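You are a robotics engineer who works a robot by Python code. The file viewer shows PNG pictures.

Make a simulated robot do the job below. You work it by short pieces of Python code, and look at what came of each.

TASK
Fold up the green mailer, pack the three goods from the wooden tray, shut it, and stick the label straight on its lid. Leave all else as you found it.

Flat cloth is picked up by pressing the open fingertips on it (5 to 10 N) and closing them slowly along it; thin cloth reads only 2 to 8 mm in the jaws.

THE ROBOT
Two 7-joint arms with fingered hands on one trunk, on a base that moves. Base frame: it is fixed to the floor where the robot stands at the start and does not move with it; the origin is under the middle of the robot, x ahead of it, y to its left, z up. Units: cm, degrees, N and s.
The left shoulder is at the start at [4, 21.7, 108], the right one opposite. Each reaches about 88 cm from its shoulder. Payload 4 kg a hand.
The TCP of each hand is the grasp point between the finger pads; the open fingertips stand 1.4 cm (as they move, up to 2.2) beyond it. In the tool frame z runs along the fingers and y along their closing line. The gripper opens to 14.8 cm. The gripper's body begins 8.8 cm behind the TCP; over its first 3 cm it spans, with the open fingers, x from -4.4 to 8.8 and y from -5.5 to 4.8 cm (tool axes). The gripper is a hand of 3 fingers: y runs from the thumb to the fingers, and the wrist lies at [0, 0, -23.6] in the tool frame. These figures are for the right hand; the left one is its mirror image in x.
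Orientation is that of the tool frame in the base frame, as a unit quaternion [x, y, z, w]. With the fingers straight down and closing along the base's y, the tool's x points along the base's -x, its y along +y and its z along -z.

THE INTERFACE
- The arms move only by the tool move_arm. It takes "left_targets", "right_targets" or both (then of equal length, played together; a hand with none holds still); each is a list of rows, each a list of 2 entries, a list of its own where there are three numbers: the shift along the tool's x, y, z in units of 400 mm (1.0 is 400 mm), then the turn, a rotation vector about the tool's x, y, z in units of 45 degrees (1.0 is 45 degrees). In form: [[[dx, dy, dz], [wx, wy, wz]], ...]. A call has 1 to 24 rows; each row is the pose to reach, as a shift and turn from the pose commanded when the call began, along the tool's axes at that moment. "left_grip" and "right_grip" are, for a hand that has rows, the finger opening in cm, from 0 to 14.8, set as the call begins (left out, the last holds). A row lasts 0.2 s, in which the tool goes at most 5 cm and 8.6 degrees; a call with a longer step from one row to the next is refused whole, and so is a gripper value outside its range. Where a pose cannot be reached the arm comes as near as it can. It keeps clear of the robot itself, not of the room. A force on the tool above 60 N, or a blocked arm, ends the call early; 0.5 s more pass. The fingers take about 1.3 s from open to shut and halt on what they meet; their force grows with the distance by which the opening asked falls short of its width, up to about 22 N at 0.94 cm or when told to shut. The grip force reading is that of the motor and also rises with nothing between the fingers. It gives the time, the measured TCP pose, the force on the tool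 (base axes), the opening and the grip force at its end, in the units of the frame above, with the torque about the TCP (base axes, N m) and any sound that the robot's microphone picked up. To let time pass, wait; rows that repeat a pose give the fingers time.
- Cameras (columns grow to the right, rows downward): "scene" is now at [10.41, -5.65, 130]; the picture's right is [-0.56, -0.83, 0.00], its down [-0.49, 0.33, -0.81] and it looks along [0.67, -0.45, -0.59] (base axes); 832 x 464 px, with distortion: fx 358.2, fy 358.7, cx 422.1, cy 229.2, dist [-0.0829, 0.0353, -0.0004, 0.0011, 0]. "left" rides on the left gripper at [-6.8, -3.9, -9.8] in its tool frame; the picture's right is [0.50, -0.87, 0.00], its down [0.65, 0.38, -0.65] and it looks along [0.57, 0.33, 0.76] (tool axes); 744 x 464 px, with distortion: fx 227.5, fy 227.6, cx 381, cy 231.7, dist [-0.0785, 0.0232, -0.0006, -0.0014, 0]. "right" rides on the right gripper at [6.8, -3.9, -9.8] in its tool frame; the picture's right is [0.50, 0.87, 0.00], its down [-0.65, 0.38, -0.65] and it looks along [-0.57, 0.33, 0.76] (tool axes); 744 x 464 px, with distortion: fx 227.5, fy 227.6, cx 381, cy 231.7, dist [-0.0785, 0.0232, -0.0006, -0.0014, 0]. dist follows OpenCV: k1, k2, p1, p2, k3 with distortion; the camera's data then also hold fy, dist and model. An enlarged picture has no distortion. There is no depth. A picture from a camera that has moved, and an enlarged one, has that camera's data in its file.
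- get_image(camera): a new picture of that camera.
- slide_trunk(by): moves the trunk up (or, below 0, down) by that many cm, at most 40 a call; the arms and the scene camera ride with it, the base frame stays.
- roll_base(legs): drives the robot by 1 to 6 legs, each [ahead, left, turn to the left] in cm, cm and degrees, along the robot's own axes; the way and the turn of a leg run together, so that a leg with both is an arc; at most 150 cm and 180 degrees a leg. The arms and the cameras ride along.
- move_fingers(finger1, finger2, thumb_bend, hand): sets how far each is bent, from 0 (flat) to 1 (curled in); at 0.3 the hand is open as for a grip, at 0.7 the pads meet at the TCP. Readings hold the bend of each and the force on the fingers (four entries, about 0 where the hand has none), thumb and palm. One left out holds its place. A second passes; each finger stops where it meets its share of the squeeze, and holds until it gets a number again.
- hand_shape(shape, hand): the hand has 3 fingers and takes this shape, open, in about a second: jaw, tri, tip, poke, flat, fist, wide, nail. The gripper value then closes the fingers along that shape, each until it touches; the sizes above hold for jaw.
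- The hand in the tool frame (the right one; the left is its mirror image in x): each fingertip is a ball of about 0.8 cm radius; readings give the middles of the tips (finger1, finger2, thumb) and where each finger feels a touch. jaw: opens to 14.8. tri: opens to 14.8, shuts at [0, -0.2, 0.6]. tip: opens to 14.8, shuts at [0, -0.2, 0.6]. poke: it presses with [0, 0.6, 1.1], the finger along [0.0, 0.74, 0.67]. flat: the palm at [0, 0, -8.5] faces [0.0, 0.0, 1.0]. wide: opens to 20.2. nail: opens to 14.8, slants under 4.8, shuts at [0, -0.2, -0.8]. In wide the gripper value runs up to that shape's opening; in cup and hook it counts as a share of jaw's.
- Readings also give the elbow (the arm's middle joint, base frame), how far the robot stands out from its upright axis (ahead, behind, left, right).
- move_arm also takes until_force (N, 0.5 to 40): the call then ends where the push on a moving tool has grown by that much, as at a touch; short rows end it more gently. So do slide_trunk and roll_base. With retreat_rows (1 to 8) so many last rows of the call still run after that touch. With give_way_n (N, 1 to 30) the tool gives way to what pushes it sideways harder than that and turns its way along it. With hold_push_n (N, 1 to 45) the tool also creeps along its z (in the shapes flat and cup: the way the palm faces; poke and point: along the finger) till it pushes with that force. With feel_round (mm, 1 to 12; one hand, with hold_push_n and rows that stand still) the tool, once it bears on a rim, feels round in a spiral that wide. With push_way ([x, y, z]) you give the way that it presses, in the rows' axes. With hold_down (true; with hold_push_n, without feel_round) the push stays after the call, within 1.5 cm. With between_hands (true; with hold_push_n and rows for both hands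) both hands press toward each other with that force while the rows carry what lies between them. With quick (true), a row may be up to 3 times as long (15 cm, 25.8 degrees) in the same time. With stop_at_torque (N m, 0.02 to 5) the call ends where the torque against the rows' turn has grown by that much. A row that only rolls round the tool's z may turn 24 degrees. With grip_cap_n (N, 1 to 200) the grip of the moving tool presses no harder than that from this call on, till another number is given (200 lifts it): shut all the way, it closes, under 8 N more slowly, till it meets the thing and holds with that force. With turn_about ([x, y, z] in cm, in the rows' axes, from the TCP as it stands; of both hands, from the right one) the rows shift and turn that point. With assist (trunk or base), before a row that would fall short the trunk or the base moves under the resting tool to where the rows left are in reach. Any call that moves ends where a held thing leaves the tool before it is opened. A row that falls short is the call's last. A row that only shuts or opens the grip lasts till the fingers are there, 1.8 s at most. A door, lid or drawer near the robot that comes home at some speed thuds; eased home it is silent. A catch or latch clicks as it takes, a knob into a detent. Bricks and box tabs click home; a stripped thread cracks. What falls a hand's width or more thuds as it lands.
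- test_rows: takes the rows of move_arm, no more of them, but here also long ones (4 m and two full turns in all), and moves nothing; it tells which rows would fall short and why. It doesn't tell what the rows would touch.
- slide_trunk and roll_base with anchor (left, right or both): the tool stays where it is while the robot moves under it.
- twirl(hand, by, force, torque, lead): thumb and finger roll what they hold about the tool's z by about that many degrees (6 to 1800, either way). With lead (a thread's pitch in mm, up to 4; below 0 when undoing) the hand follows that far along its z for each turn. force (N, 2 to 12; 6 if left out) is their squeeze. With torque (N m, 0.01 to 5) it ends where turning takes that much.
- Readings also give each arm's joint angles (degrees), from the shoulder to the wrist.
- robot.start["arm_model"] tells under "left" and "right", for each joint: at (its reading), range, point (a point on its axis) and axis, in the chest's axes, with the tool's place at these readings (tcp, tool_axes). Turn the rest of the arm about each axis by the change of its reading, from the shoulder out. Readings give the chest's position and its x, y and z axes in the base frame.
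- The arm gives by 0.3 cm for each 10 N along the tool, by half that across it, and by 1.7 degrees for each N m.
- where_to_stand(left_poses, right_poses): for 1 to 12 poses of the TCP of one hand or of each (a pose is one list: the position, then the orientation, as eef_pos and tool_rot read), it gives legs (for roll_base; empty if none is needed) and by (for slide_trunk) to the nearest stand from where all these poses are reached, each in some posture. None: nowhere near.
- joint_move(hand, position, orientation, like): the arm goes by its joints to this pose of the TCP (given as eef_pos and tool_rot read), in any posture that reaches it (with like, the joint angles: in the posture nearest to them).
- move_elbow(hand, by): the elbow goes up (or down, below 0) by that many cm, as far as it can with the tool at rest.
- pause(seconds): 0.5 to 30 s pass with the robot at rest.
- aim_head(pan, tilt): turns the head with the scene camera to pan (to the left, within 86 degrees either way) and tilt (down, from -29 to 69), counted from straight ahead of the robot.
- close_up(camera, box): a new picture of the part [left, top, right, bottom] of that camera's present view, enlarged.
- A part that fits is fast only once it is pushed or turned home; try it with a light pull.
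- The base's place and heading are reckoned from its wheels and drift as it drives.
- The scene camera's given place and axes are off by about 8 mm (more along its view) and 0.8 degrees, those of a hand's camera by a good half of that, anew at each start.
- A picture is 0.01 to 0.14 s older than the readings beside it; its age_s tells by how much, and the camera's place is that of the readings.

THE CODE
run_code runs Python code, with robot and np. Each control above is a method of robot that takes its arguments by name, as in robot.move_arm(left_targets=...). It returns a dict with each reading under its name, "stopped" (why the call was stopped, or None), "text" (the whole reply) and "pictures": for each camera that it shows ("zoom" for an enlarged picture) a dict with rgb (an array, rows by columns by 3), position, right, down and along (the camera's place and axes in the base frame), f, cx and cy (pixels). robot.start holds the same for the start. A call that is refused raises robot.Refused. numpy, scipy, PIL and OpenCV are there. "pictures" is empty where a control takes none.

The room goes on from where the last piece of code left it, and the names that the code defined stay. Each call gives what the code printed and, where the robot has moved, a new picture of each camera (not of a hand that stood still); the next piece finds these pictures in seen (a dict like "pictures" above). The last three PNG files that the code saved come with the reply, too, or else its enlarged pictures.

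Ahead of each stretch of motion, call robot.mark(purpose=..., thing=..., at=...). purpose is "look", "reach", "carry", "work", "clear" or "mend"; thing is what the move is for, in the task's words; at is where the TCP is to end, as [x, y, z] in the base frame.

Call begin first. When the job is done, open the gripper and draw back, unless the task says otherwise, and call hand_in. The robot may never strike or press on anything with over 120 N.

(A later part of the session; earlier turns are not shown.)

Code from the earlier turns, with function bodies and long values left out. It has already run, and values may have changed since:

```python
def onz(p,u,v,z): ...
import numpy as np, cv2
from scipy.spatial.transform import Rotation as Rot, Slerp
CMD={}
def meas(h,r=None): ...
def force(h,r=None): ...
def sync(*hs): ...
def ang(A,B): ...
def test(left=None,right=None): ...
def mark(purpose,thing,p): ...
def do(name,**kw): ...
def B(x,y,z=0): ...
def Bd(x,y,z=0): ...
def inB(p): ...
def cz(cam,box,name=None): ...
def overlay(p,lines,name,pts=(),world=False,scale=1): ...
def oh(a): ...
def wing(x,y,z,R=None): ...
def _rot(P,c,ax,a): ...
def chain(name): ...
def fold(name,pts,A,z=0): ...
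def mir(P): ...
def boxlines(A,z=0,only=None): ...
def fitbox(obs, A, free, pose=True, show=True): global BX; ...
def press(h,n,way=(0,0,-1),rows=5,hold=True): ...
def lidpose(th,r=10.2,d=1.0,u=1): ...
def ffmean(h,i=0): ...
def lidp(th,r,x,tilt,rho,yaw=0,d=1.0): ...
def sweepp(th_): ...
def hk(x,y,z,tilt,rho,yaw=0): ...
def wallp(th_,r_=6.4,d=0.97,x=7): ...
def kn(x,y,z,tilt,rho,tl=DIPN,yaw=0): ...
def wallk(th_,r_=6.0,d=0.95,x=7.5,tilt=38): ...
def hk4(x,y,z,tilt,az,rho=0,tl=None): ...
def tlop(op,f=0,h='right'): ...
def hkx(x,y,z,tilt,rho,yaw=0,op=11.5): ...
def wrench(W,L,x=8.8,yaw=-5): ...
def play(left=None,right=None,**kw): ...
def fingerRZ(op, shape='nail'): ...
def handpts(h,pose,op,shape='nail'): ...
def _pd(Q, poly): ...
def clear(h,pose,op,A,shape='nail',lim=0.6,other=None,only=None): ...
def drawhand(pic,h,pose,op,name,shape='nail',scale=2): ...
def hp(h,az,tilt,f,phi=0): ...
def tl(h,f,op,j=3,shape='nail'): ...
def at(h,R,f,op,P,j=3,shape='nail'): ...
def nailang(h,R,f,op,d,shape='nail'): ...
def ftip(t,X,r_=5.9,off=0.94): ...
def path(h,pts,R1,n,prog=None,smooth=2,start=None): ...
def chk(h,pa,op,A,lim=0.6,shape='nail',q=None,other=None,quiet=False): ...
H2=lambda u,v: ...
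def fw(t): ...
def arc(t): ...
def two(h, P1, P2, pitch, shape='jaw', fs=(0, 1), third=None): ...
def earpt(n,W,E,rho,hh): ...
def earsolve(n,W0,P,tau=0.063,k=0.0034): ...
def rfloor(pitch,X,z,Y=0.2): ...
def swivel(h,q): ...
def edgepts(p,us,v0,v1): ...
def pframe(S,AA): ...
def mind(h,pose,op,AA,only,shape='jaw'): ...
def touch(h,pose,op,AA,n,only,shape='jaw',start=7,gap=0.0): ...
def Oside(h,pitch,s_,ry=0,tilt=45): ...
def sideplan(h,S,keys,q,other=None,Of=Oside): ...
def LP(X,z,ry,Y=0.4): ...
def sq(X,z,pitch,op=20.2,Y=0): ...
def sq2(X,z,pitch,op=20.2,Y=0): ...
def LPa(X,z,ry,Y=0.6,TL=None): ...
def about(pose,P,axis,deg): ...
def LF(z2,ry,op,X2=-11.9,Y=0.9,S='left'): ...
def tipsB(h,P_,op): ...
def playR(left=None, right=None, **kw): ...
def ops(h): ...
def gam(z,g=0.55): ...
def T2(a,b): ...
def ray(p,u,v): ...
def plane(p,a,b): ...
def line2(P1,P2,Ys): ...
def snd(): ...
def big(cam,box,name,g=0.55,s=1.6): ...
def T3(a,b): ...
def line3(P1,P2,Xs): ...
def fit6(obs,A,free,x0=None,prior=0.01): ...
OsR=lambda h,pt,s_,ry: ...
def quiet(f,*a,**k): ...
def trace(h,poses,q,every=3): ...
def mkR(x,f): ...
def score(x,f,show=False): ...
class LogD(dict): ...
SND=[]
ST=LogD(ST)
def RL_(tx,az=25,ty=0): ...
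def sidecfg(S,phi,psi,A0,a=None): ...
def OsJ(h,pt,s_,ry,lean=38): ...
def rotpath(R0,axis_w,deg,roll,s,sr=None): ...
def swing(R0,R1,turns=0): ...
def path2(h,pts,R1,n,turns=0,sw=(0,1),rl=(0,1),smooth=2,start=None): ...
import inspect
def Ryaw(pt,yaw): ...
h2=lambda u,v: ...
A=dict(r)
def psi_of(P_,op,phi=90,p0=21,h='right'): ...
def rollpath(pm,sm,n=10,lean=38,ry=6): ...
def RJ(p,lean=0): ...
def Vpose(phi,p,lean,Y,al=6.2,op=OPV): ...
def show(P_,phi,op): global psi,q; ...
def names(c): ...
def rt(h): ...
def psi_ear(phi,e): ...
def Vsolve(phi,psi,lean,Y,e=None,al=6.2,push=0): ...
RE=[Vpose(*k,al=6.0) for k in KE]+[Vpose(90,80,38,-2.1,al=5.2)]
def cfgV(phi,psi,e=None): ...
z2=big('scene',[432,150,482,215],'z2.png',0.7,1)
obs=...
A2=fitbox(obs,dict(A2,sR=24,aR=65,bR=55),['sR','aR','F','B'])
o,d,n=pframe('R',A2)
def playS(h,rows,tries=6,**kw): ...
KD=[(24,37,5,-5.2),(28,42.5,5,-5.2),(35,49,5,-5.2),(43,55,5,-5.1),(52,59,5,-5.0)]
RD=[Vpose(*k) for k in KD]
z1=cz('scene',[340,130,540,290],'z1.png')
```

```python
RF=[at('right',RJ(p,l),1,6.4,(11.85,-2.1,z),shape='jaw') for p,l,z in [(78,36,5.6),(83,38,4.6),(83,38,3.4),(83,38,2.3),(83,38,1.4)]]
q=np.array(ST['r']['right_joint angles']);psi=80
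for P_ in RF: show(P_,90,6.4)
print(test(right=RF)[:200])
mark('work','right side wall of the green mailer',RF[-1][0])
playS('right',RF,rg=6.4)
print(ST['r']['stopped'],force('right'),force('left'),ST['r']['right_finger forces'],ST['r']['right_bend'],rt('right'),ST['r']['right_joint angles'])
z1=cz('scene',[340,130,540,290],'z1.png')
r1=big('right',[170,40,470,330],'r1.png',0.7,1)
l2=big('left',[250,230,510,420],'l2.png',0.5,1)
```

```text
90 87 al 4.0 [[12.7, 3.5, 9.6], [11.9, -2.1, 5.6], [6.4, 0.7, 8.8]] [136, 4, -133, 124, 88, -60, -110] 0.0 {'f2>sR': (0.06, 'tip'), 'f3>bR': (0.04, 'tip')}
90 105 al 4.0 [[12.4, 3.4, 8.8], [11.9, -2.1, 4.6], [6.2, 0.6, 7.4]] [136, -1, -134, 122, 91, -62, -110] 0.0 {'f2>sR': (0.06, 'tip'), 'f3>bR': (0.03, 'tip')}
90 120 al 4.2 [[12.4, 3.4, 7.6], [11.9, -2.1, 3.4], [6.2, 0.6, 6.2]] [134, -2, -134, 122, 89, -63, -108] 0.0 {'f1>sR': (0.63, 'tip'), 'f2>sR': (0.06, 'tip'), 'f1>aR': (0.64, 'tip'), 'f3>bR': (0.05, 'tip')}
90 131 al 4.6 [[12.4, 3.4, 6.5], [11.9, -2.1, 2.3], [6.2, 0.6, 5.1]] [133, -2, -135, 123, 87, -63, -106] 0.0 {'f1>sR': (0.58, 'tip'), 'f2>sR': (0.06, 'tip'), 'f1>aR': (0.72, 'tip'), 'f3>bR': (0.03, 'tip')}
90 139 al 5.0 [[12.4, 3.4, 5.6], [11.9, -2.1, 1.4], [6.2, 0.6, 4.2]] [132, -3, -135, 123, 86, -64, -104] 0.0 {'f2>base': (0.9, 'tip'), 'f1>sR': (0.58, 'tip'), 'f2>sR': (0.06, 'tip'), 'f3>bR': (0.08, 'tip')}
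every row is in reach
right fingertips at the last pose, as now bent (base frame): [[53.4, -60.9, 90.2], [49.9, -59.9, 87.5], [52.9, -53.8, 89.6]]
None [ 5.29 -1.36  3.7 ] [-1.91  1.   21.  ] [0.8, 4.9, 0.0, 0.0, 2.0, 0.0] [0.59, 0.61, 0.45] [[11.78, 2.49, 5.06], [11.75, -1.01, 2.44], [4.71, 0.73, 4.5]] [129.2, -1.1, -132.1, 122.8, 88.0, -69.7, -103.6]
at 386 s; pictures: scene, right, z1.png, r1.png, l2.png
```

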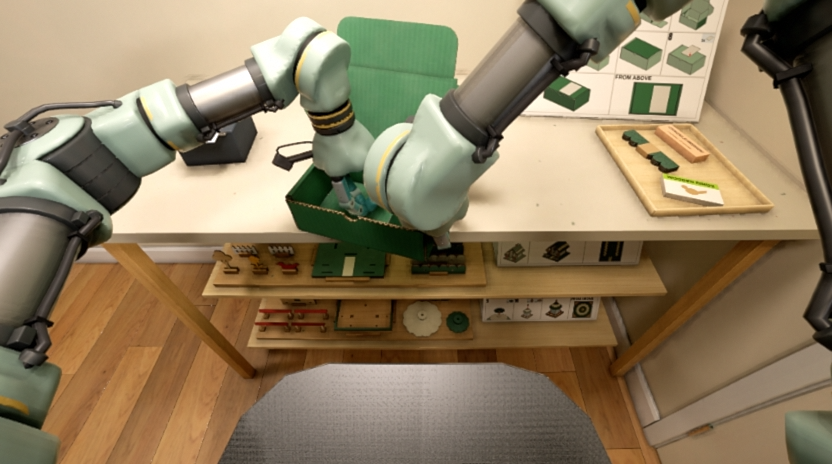

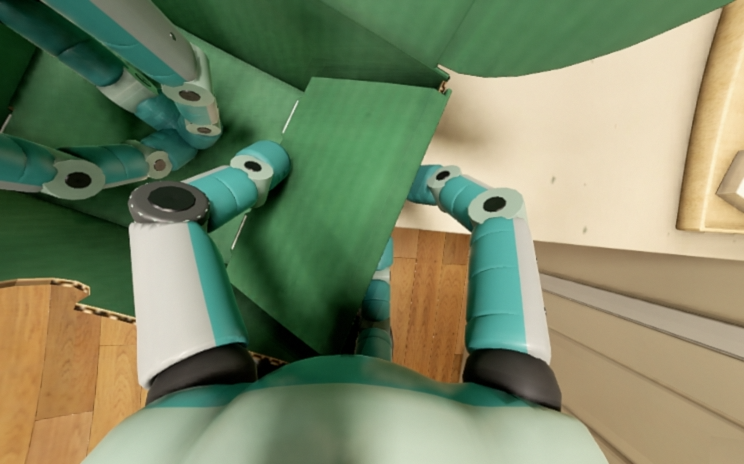

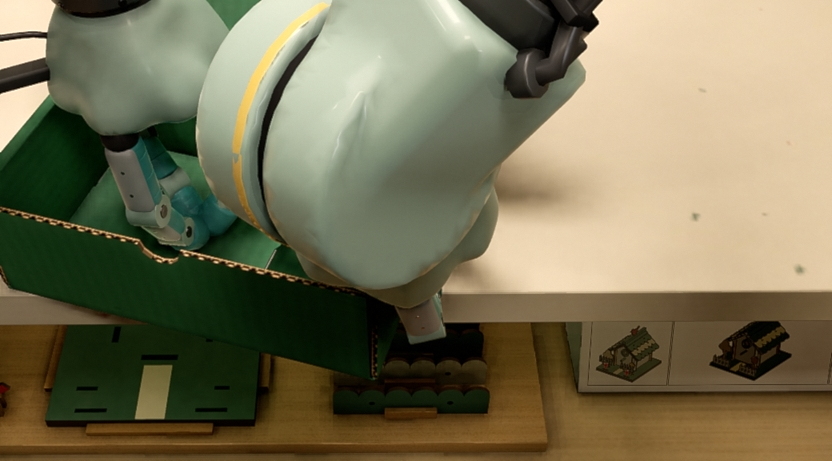

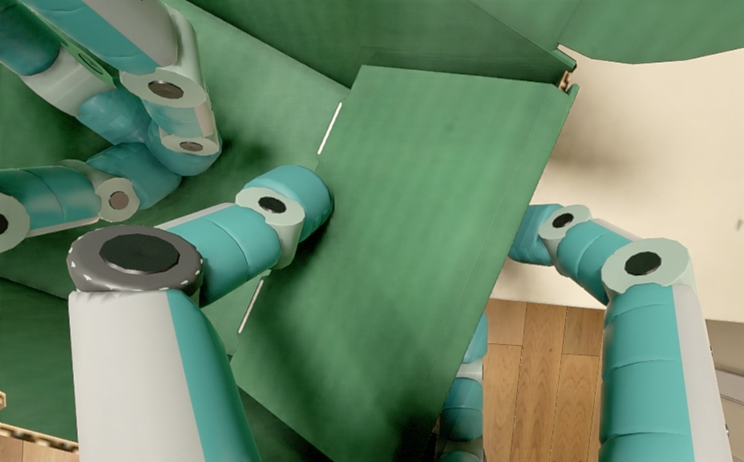

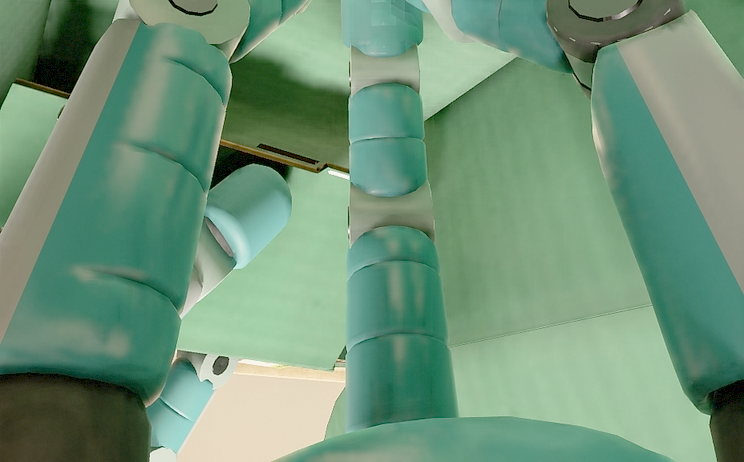

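```python
Rp=RJ(83,38);print(inB(CMD['right'][0]).round(2),ST['r']['right_opening'])
playS('right',[(B(10.1,0.2,4.1),Rp),(B(10.3,0.15,3.8),Rp),(B(10.45,0.1,3.3),Rp),(B(10.5,0.1,3.0),Rp)],rg=3.6)
print(ST['r']['stopped'],force('right'),force('left'),ST['r']['right_finger forces'],ST['r']['right_bend'],rt('right'),ST['r']['right_opening'])
r1=big('right',[170,40,470,330],'r1.png',0.7,1)
l2=big('left',[250,230,510,420],'l2.png',0.5,1)
```

```text
[10.18  0.26  4.23] 6.56
None [ 9.94 -3.96  1.6 ] [-3.42  0.96 20.7 ] [7.8, 7.0, 0.0, 0.0, 2.1, 0.0] [0.7, 0.71, 0.54] [[11.77, 0.91, 3.16], [11.68, -0.24, 2.35], [7.45, 0.5, 3.08]] 3.84
at 388 s; pictures: scene, right, r1.png, l2.png
```

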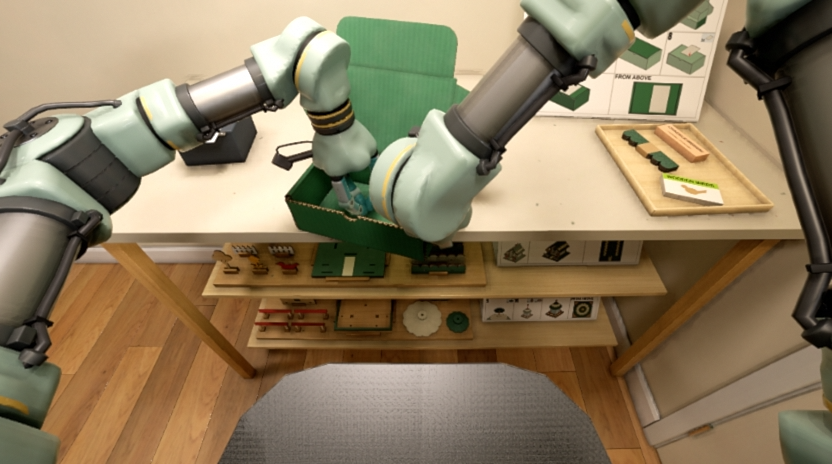

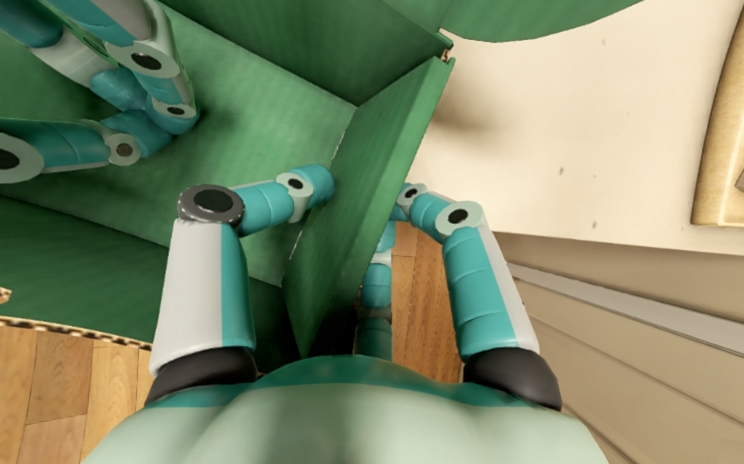

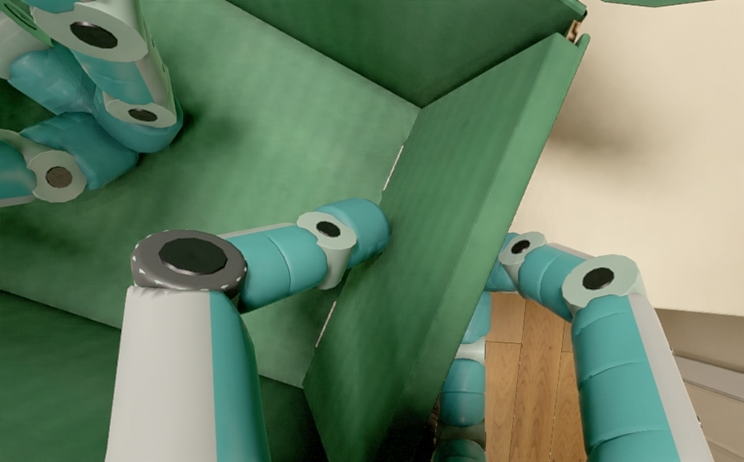

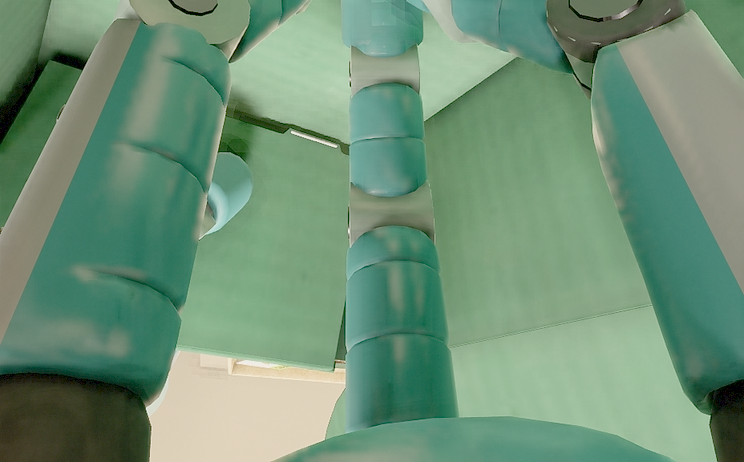

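```python
print(inB(meas('right')[0]).round(2))
playS('right',[(B(11.0,0.15,2.9),Rp),(B(11.3,0.2,2.5),Rp),(B(11.35,0.2,2.15),Rp)])
print(ST['r']['stopped'],force('right'),force('left'),ST['r']['right_finger forces'],ST['r']['right_bend'],rt('right'),ST['r']['right_opening'])
playS('right',[CMD['right']]*2,rg=0)
print(ST['r']['stopped'],force('right'),force('left'),ST['r']['right_finger forces'],ST['r']['right_bend'],rt('right'),ST['r']['right_opening'],ST['r']['right_touch'])
r1=big('right',[250,20,490,330],'r1.png',0.7,1)
l2=big('left',[300,230,440,380],'l2.png',0.5,1)
```

```text
[10.94  0.17  3.02]
None [-0.69  0.17  1.4 ] [-0.81  0.89 21.5 ] [0.2, 0.5, 0.0, 0.0, 1.4, 0.1] [0.69, 0.68, 0.53] [[11.84, 1.34, 2.09], [11.89, -0.06, 1.02], [7.49, 0.63, 2.09]] 3.44
None [ 4.18 -1.34  1.3 ] [-2.04 -0.29 21.8 ] [0.1, 0.0, 0.1, 0.1, 12.6, 0.0] [0.72, 0.71, 0.57] [[11.66, 0.95, 1.81], [11.71, 0.07, 1.33], [8.77, 0.57, 1.97]] 2.57 [None, None, [-0.02, -2.26, 0.43]]
at 392 s; pictures: scene, right, r1.png, l2.png
```

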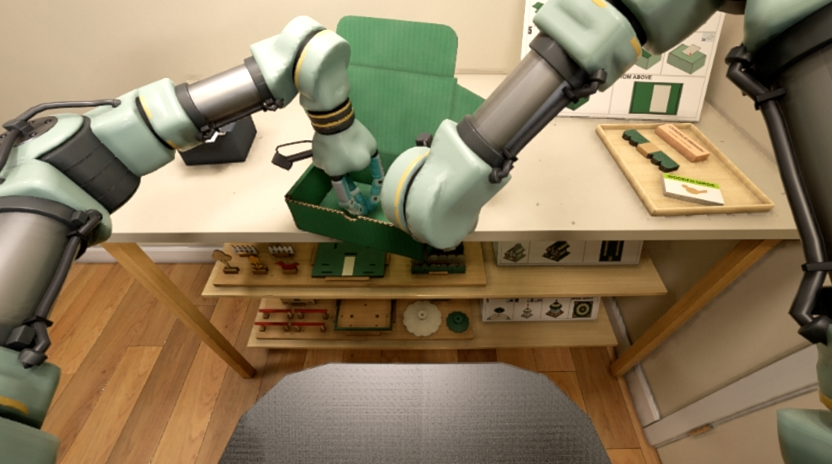

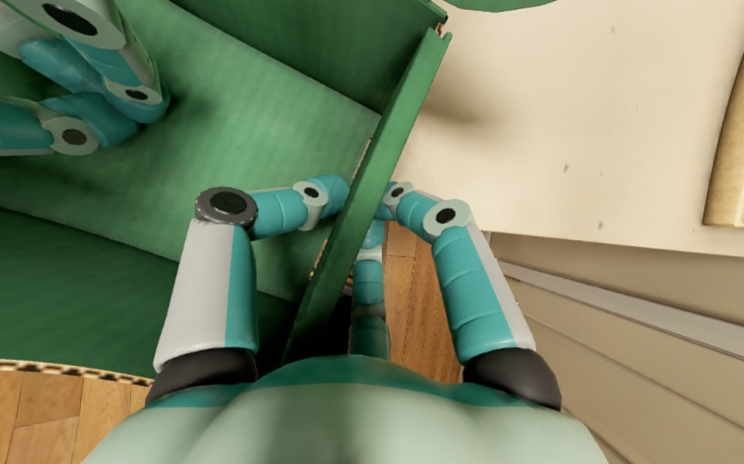

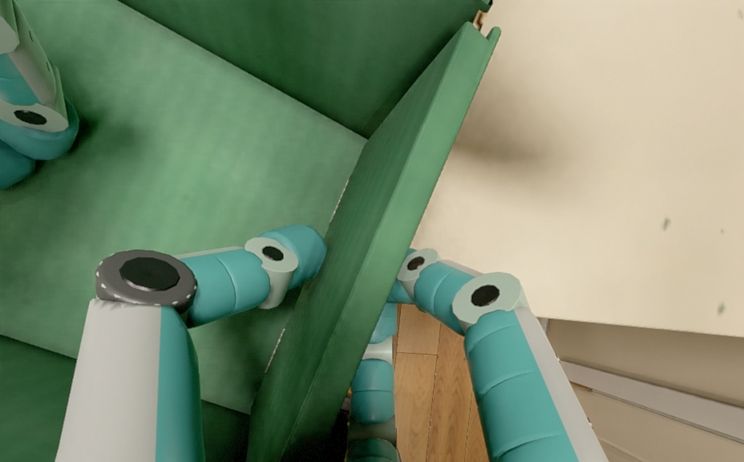

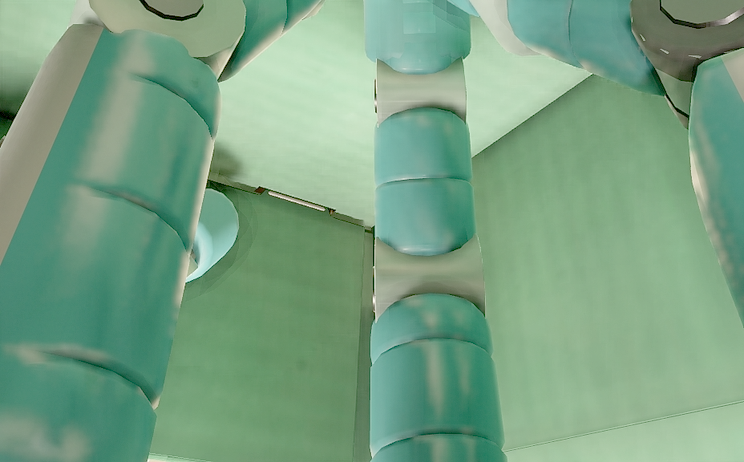

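```python
print(ST['r']['text'])
l2=big('left',[335,280,385,315],'l2.png',0.55,1)
overlay(l2,boxlines(dict(A,sR=90,aR=88,bR=92,eFR=90,eBR=90)),'o1.png',scale=1)
r1=big('right',[290,110,410,300],'r1.png',0.6,1)
```

```text
t: 392.0
left_eef_pos: [54.37, -46.81, 86.73]
left_tool_rot: [0.939, -0.336, 0.021, 0.066]
left_ft_force: [-0.5, 2.0, 21.8]
left_mean force: [-0.53, 1.68, 21.56]
left_still pressing with: 22
left_moment: [0.13, 0.01, 0.0]
left_opening: 0.0
left_gripper_force: 22.4
left_shape: wide
left_bend: [0.7, 0.7, 0.7]
left_finger forces: [0.0, 0.0, 0.0, 0.1, 0.0, 0.1]
left_fingertips: [[-0.51, 0.32, 0.54], [0.48, 0.45, 0.62], [-0.02, -0.36, 0.48]]
left_joint angles: [86.4, 26.8, -79.3, 90.1, -125.9, 113.1, 70.8]
left_elbow: [36.65, -22.12, 105.81]
right_eef_pos: [51.33, -60.4, 87.25]
right_tool_rot: [0.937, -0.115, 0.328, -0.023]
right_ft_force: [-0.9, -4.3, 1.3]
right_mean force: [0.3, -1.77, 0.73]
right_moment: [-0.09, -0.01, -0.07]
right_opening: 2.57
right_gripper_force: 21.9
right_shape: wide
right_bend: [0.72, 0.71, 0.57]
right_finger forces: [0.1, 0.0, 0.1, 0.1, 12.6, 0.0]
right_fingertips: [[0.4, 0.09, 0.48], [-0.58, 0.2, 0.31], [-0.03, -2.8, 0.38]]
right_touch: [-, -, [-0.02, -2.26, 0.43]]
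right_joint angles: [124.4, 1.4, -131.7, 124.9, 84.8, -75.0, -99.6]
right_elbow: [39.78, -77.91, 126.76]
right joints allow a turn about the tool's z of: [270.0, -70.0]
trunk travel left (down, up): [-24.7, 25.9]
robot x, y, heading: [2.74, -61.89, 5.7]
stands out: [59.1, 27.6, 42.6, 28.5]
chest position: [2.84, -61.48, 107.56]
chest axes: [[0.9947, 0.1029, -0.0023], [-0.1029, 0.9947, -0.0001], [0.0022, 0.0003, 1.0]]
head pan, tilt: [0.0, 47.9]
at 392 s; pictures: l2.png, o1.png, r1.png
```

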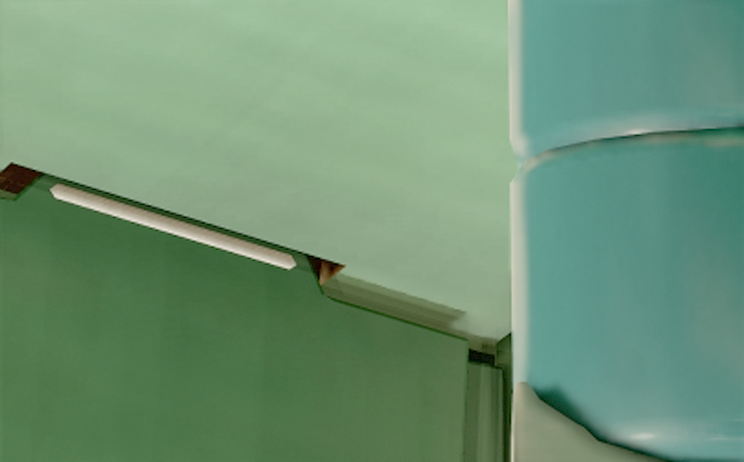

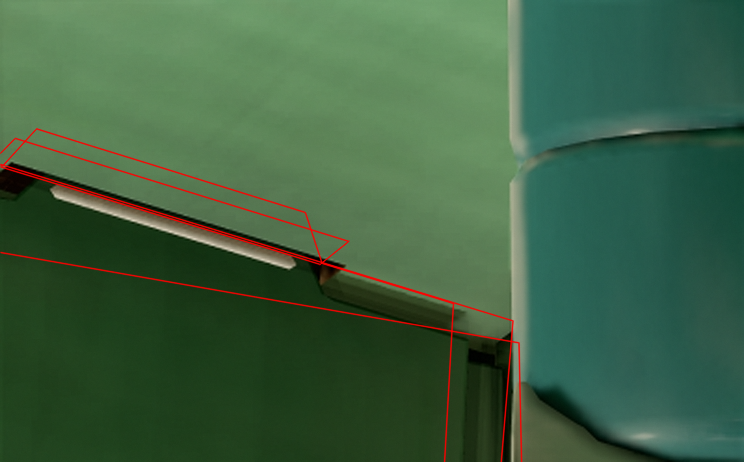

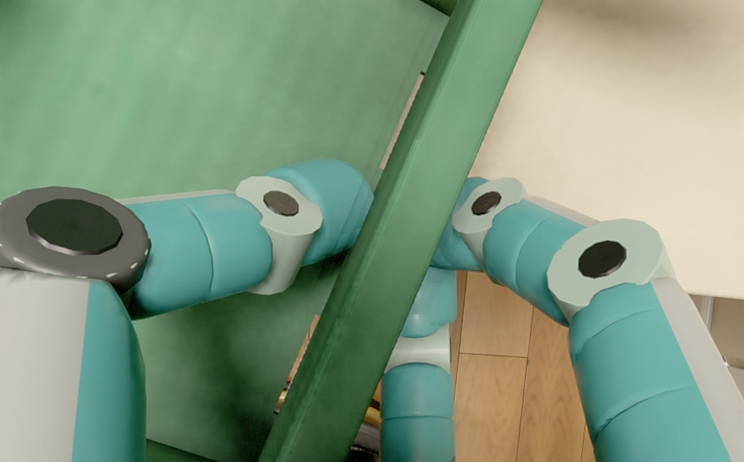

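```python
r2=big('right',[370,0,490,110],'r2.png',0.7,1)
l3=big('left',[250,230,510,420],'l3.png',0.5,1)
m1=cz('scene',[230,0,720,320],'m1.png')
A3=dict(A,sR=90,aR=60,bR=120,eFR=90,eBR=90)
overlay(r2,boxlines(A3),'o2.png',scale=1);overlay(m1,boxlines(A3),'o1.png',scale=2)
print([tl('left',1,o_,3,'jaw').round(2) for o_ in (1.3,14.8,20.2)])
```

```text
[array([1.26, 0.72, 0.6 ]), array([7.1, 4.1, 0.6]), array([ 9.44,  5.45, -1.2 ])]
at 392 s; pictures: m1.png, o2.png, o1.png
```

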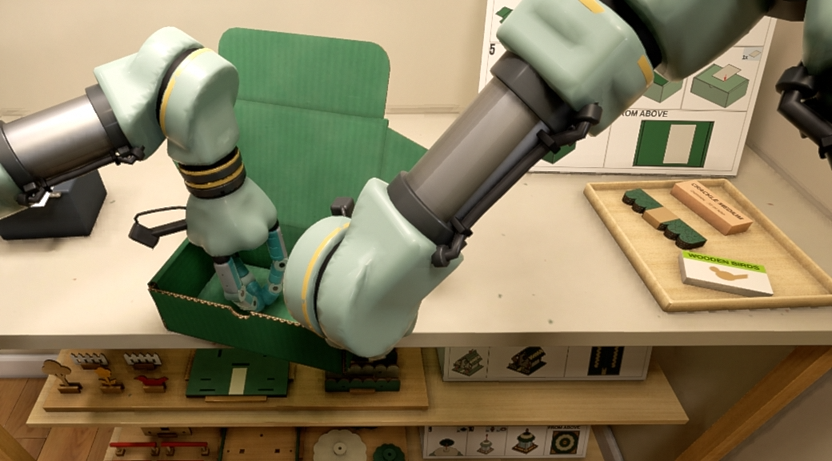

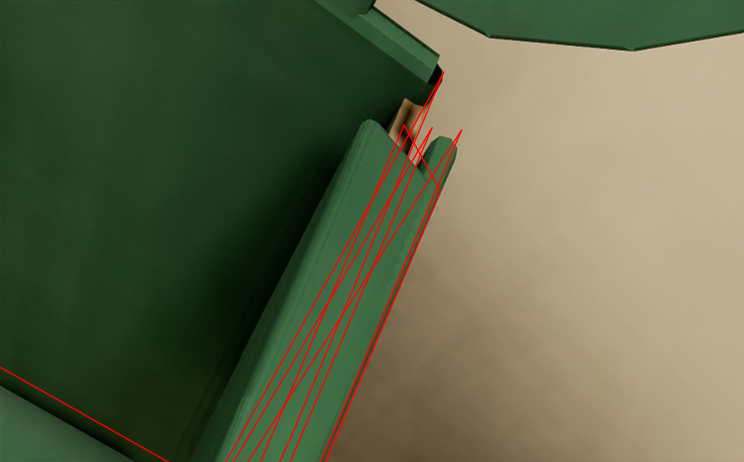

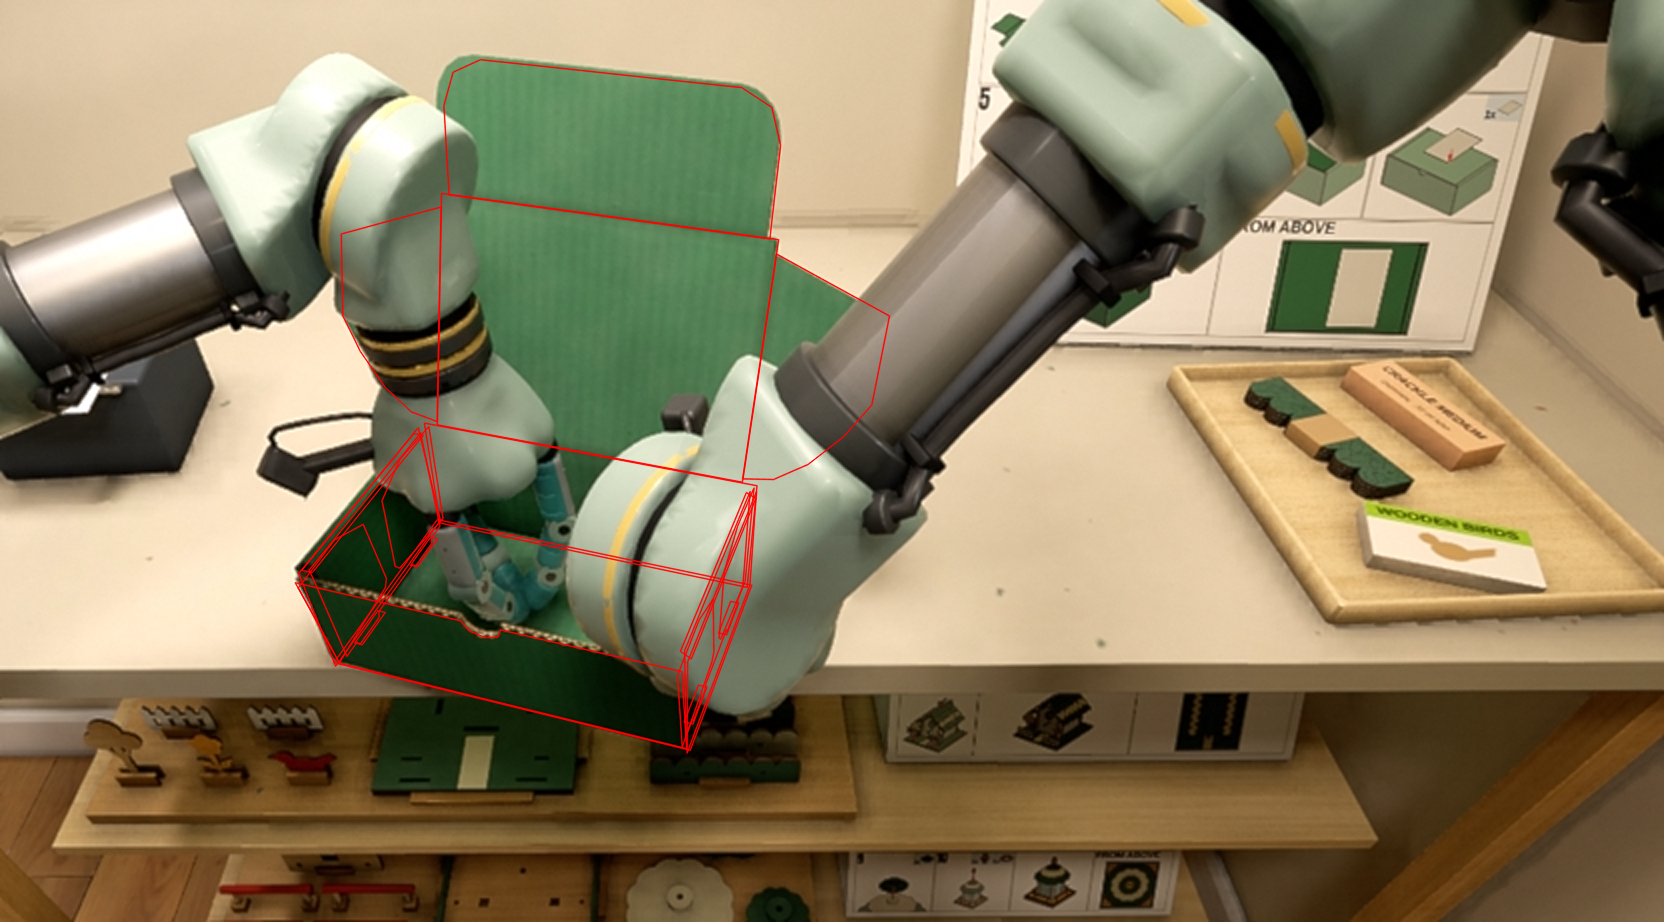

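```python
def onY(p,uv_,Y):
    o_=inB(p['position']);d_=inB(p['position']+ray(p,*uv_))-o_;return o_+d_*(Y-o_[1])/d_[1]
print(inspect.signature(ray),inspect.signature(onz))
for uv_,Y in [((370,122),6.4),((360,128),6.4),((385,135),6.4),((420,168),6.4),((445,139),6.82),((457,150),6.82),((438,68),7.5),((405,100),7.3)]:
    print(uv_,onY(r2,uv_,Y).round(2),inB(onz(r2,*uv_,85.3+7.7)).round(2))
for uv_ in [(229,455),(270,455),(328,455)]: print(uv_,inB(onz(r2,*uv_,85.3+7.7)).round(2))
def LPress(az,tilt,P):
    R_=Rot.from_rotvec(-np.radians(tilt)*np.cross([0,0,1],Bd(np.cos(np.radians(az)),np.sin(np.radians(az))))).as_matrix()@hp('left',az,0,1)
    return at('left',R_,1,20.2,P,shape='jaw')
OPL=[1.3,20.2,1.3]
for az,tilt in [(20,14),(25,14),(15,14)]:
    P_=LPress(az,tilt,(10.6,4.5,8.9));print(az,tilt,inB(P_[0]).round(1),tipsB('left',P_,OPL).round(1).tolist(),ang(P_[1],CMD['left'][1]).round(),clear('left',P_,OPL,A3,'jaw',2.5,other=('right',meas('right'),[0,0,4],'jaw')))
```

```text
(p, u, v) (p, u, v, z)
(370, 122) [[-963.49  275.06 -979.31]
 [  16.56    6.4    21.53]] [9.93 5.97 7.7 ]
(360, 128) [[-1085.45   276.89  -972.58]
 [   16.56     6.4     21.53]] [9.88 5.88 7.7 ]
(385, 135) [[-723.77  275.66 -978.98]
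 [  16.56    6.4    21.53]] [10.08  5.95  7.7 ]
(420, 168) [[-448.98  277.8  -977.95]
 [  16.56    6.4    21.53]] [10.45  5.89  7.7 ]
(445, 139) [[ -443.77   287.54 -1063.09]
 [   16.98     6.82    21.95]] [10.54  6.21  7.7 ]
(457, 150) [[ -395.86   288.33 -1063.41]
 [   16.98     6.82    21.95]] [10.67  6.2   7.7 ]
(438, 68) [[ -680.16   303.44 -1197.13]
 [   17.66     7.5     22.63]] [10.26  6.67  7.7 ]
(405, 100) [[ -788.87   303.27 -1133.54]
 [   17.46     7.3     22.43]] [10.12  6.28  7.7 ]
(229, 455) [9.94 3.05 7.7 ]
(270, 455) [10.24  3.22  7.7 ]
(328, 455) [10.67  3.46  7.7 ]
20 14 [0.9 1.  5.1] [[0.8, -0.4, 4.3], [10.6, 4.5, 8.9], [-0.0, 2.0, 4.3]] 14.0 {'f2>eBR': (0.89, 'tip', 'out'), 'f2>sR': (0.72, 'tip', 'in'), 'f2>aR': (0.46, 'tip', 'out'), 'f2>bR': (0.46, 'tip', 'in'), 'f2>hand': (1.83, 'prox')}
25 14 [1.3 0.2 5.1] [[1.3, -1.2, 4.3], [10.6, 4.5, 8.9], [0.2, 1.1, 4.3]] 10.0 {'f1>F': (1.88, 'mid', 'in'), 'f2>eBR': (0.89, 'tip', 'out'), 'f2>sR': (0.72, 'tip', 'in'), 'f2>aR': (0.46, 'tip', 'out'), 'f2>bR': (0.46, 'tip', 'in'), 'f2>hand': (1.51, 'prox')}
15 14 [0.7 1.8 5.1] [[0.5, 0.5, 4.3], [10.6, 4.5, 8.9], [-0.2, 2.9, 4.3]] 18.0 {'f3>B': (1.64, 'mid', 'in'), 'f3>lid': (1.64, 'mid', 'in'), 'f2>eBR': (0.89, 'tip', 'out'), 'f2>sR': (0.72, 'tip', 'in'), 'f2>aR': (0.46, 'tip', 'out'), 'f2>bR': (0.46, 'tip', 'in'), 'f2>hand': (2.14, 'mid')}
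at 392 s; pictures: none, as the robot has not moved
```

```python
Pt=LPress(19,14,(10.35,4.5,9.2));Ppre=(Pt[0]+Bd(-1.6,-0.2,0.9),Pt[1])
p0_=CMD['left'][0]
PLa=path('left',[p0_+[0,0,2.2],Ppre[0]+[0,0,0.7]],Ppre[1],5,prog=(0.3,1),smooth=1)
chk('left',PLa[1:],0,A3,1.0,'jaw',other=('right',meas('right'),[0,0,4],'jaw'))
for o_ in (4,8,12,15,18,20.2): print(o_,clear('left',Ppre,[1.3,o_,1.3],A3,'jaw',1.5,other=('right',meas('right'),[0,0,4],'jaw')))
print(test(left=PLa+[Pt])[:120])
mark('reach','top of the right side wall',Pt[0])
playS('left',PLa)
print(force('left'),force('right'),inB(meas('left')[0]).round(2),inB(Ppre[0]).round(2));sync('left')
do('move_fingers',hand='left',finger1=0.665,finger2=0,thumb_bend=0.665)
print(ST['r']['left_bend'],rt('left'),ST['r']['right_finger forces'],force('right'))
```

```text
left end q [  90.   27.  -76.   90. -121.  112.   59.] worst 0.0 elbow [-36.  17. 108.]
4 {}
8 {}
12 {}
15 {}
18 {}
20.2 {}
every row is in reach
left fingertips at the last pose, as now bent (base frame): [[53.7, -49.8, 88.9], [54.2, -50.6, 89
[ 0.36 -0.44  0.3 ] [-0.33 -0.27  0.9 ] [-0.87  1.07  5.64] [-0.98  0.95  6.3 ]
[0.66, 0.4, 0.66] [[-0.9, -0.25, 4.94], [5.12, 3.2, 6.04], [-1.79, 2.1, 4.96]] [0.0, 0.0, 0.1, 0.0, 9.1, 0.0] [ 0.17 -0.32  0.6 ]
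at 396 s; pictures: scene, right, left
```

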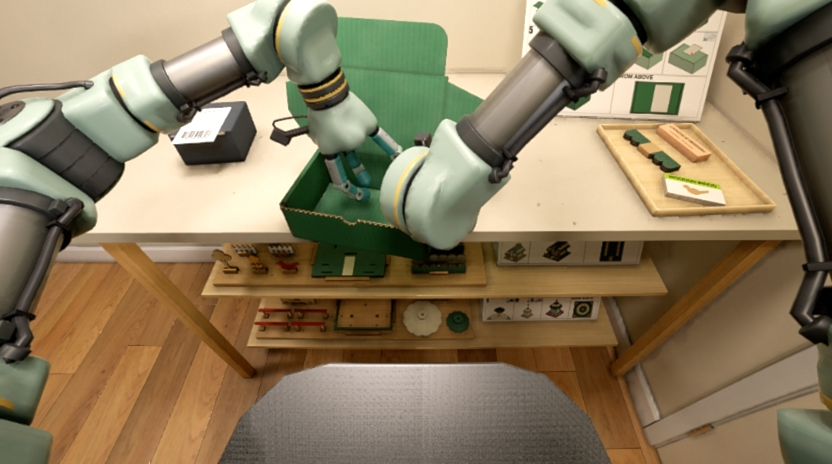

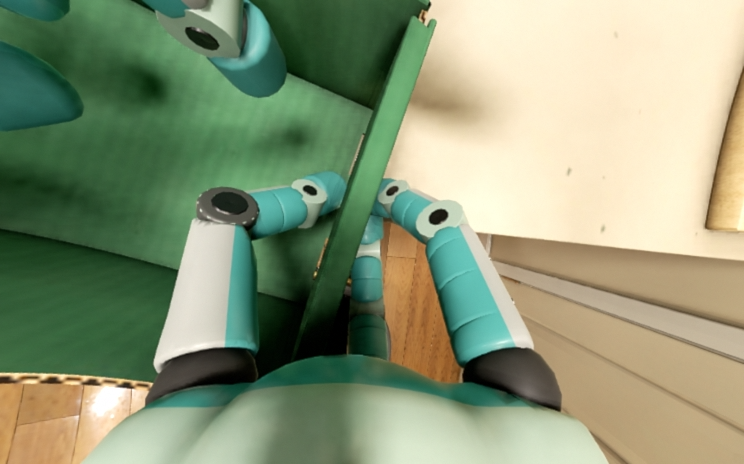

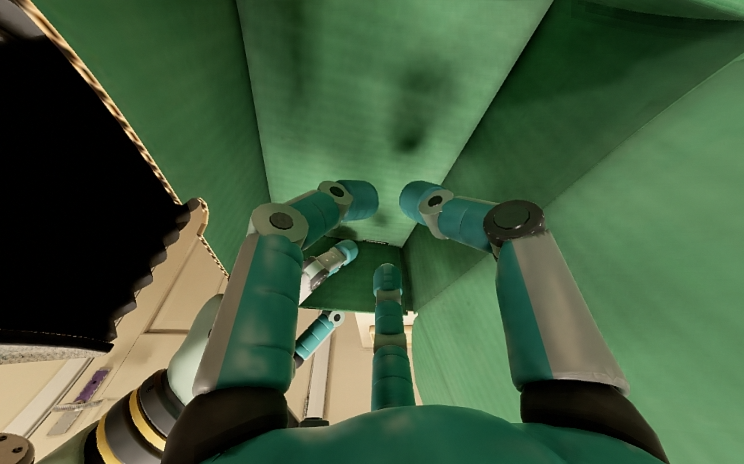

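```python
do('pause',seconds=0.8)
print(ST['r']['left_bend'],rt('left'),ST['r']['right_finger forces'],force('right'),force('left'))
l1=big('scene',[265,130,425,260],'l1.png',0.7,1)
r2=big('right',[330,0,490,150],'r2.png',0.7,1)
l3=big('left',[280,200,450,340],'l3.png',0.55,1)
```

```text
[0.66, 0.14, 0.66] [[-0.9, -0.25, 4.94], [8.22, 4.34, 8.36], [-1.79, 2.1, 4.96]] [0.0, 0.1, 0.0, 0.0, 9.1, 0.0] [0.31 0.07 1.4 ] [ 0.36 -0.44  0.2 ]
at 397 s; pictures: scene, l1.png, r2.png, l3.png
```

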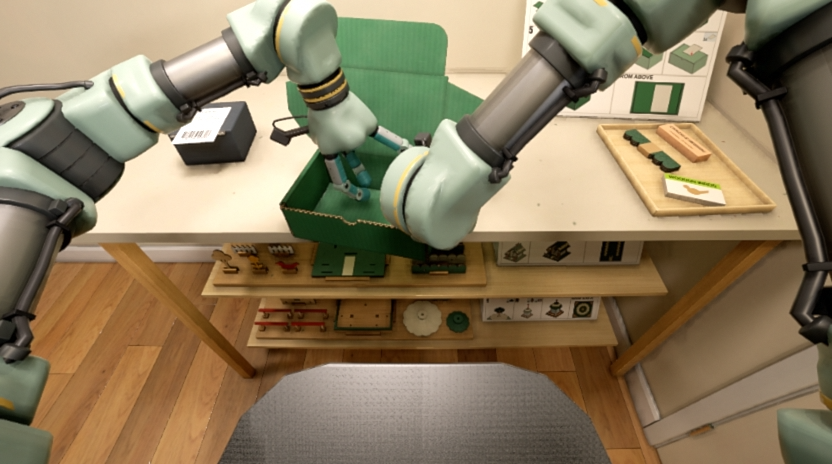

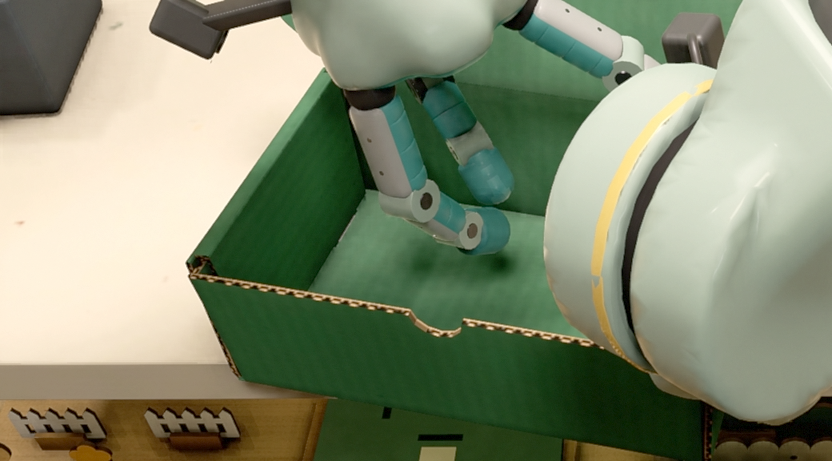

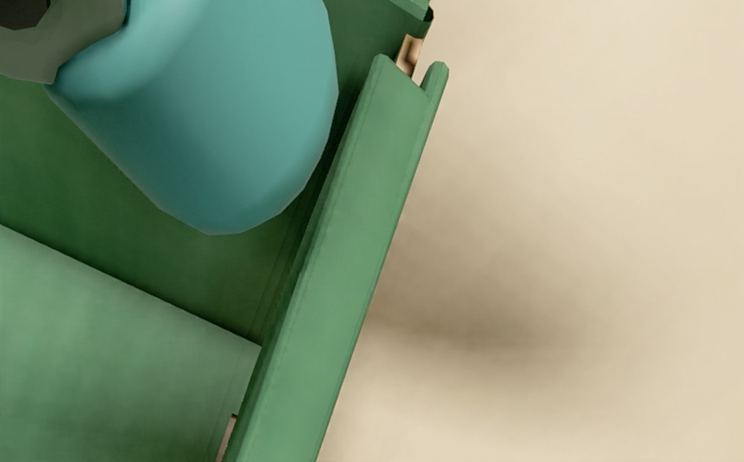

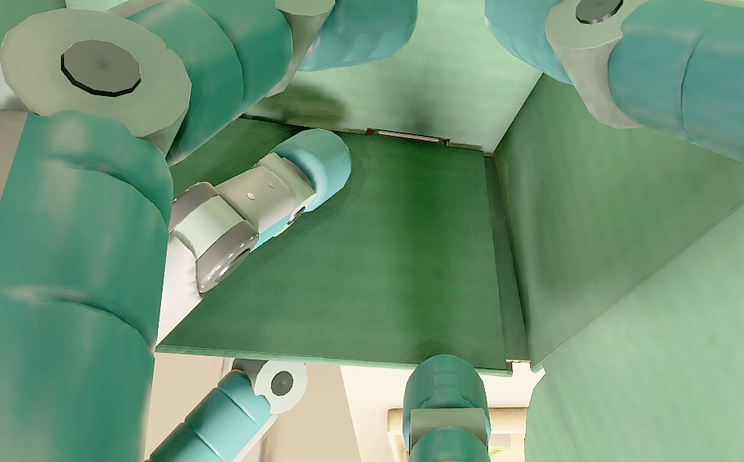

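```python
do('pause',seconds=0.5);print(ST['r']['left_bend'])
obs=[(l1,'F',(-10.6,-14.02),(190,275)),(l1,'F',(1.1,-14.02),(464,322)),(l1,'F',(-1.1,-14.02),(408,311)),(l1,'base',(-9.85,6.7),(367,189)),
(l3,'B',(10.6,14.1),(531,368)),(l3,'base',(9.97,4.94),(451,141)),(l3,'base',(9.97,2.14),(368,128)),(r2,'B',(10.6,14.1),(428,15)),(r2,'base',(9.97,4.94),(231,414))]
A3=fitbox(obs,A3,['F','B'])
r2=big('right',[330,0,490,150],'r2.png',0.7,1)
print(rt('left'),rt('right'))
for uv_ in [(381,56),(372,62),(440,63),(449,68),(265,400),(255,400),(335,400)]: print(uv_,inB(onz(r2,*uv_,85.3+7.7)).round(2))
P_=meas('left');tw=P_[0]+P_[1]@np.array(ST['r']['left_fingertips'][1])
overlay(r2,boxlines(A3),'o2.png',pts=[tw],scale=1);overlay(l3,boxlines(A3),'o1.png',scale=1)
```

```text
[0.66, 0.03, 0.66]
pose [ -7.95  30.93 -12.15] {'F': 86.0, 'B': 84.5} res [0.11 0.14 0.04 0.17 0.12 0.3  0.24 0.22 0.15]
[[-0.24, 0.55, 4.94], [10.01, 4.43, 9.39], [-0.93, 2.97, 4.96]] [[11.79, 0.86, 1.99], [11.83, 0.01, 1.36], [9.74, 0.54, 1.98]]
(381, 56) [10.06  6.08  7.7 ]
(372, 62) [9.99 5.97 7.7 ]
(440, 63) [10.69  6.35  7.7 ]
(449, 68) [10.8   6.35  7.7 ]
(265, 400) [10.04  2.22  7.7 ]
(255, 400) [9.94 2.18 7.7 ]
(335, 400) [10.76  2.53  7.7 ]
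at 397 s; pictures: scene, r2.png, o2.png, o1.png
```

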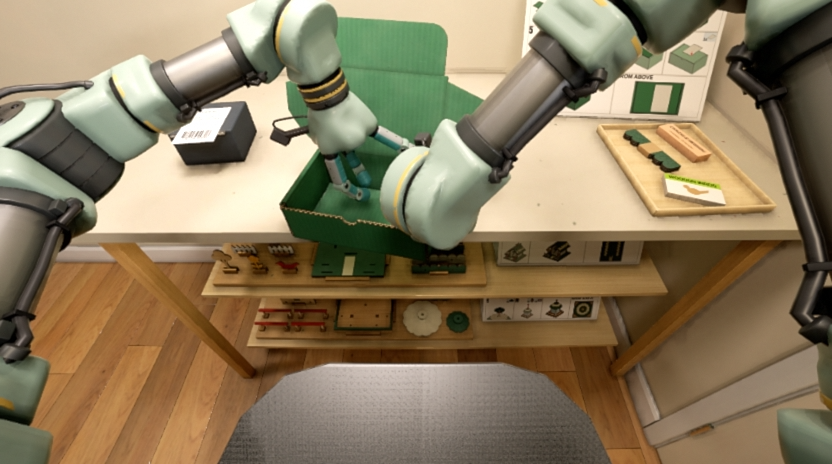

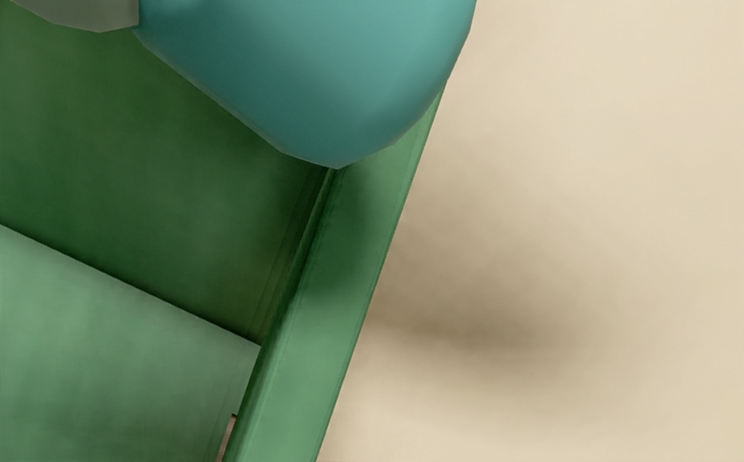

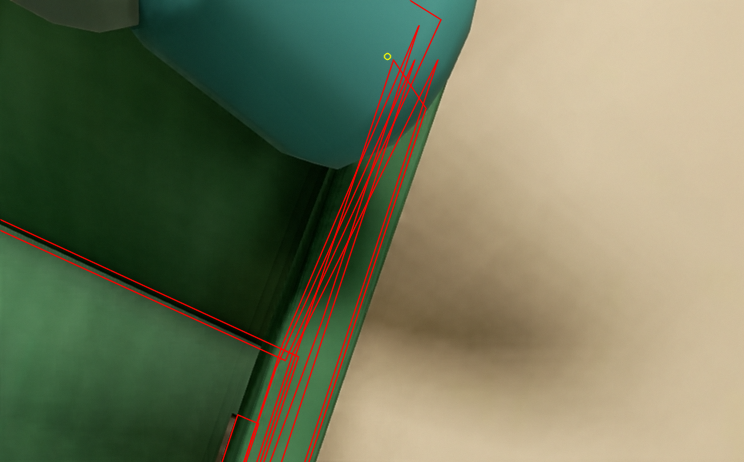

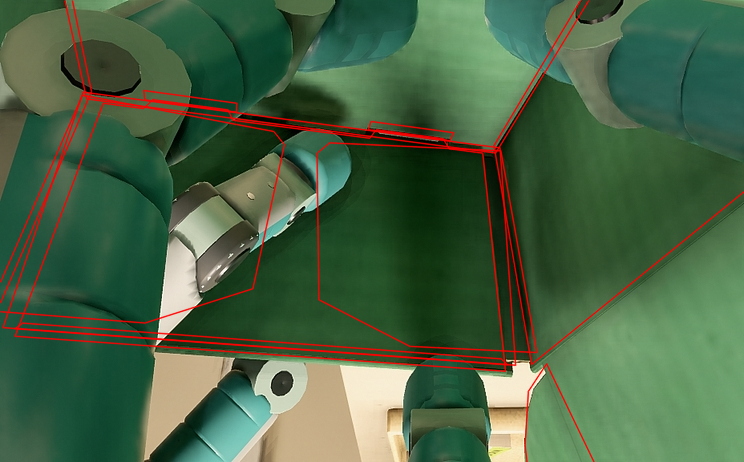

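```python
mark('work','top of the right side wall',CMD['left'][0]+[0,0,-2])
p0_,R_=CMD['left']
playS('left',[(p0_+Bd(0.25,0,-0.5),R_),(p0_+Bd(0.3,0,-0.95),R_)])
print(ST['r']['left_bend'],rt('left'),force('left'),ST['r']['left_finger forces'])
press('left',26,way=Bd(-0.33,0,-0.94),rows=10,hold=True)
print(ST['r']['stopped'],ST['r']['left_bend'],rt('left'),force('left'),force('right'),ST['r']['left_finger forces'],ST['r']['right_finger forces'],SND)
r2=big('right',[330,0,490,150],'r2.png',0.7,1)
l3=big('left',[280,200,450,340],'l3.png',0.55,1)
```

```text
[0.66, 0.06, 0.66] [[-0.1, 0.54, 3.97], [9.98, 4.38, 8.34], [-0.78, 2.96, 3.99]] [-0.44 -0.36  0.4 ] [0.0, 0.1, 0.0, 0.0, 0.1, 0.0]
   >> 401.1 ['heard: click, click']
None [0.67, 0.0, 0.66] [[-1.23, 0.49, 0.91], [9.42, 4.31, 7.0], [-1.89, 2.9, 0.87]] [ 5.49 -0.38 23.6 ] [-2.24  0.74  0.6 ] [3.8, 11.3, 0.0, 0.0, 9.5, 0.0] [0.0, 0.0, 0.1, 0.0, 11.4, 0.1] [(401.1, ['heard: click, click'])]
at 401 s; pictures: scene, left, r2.png, l3.png
```

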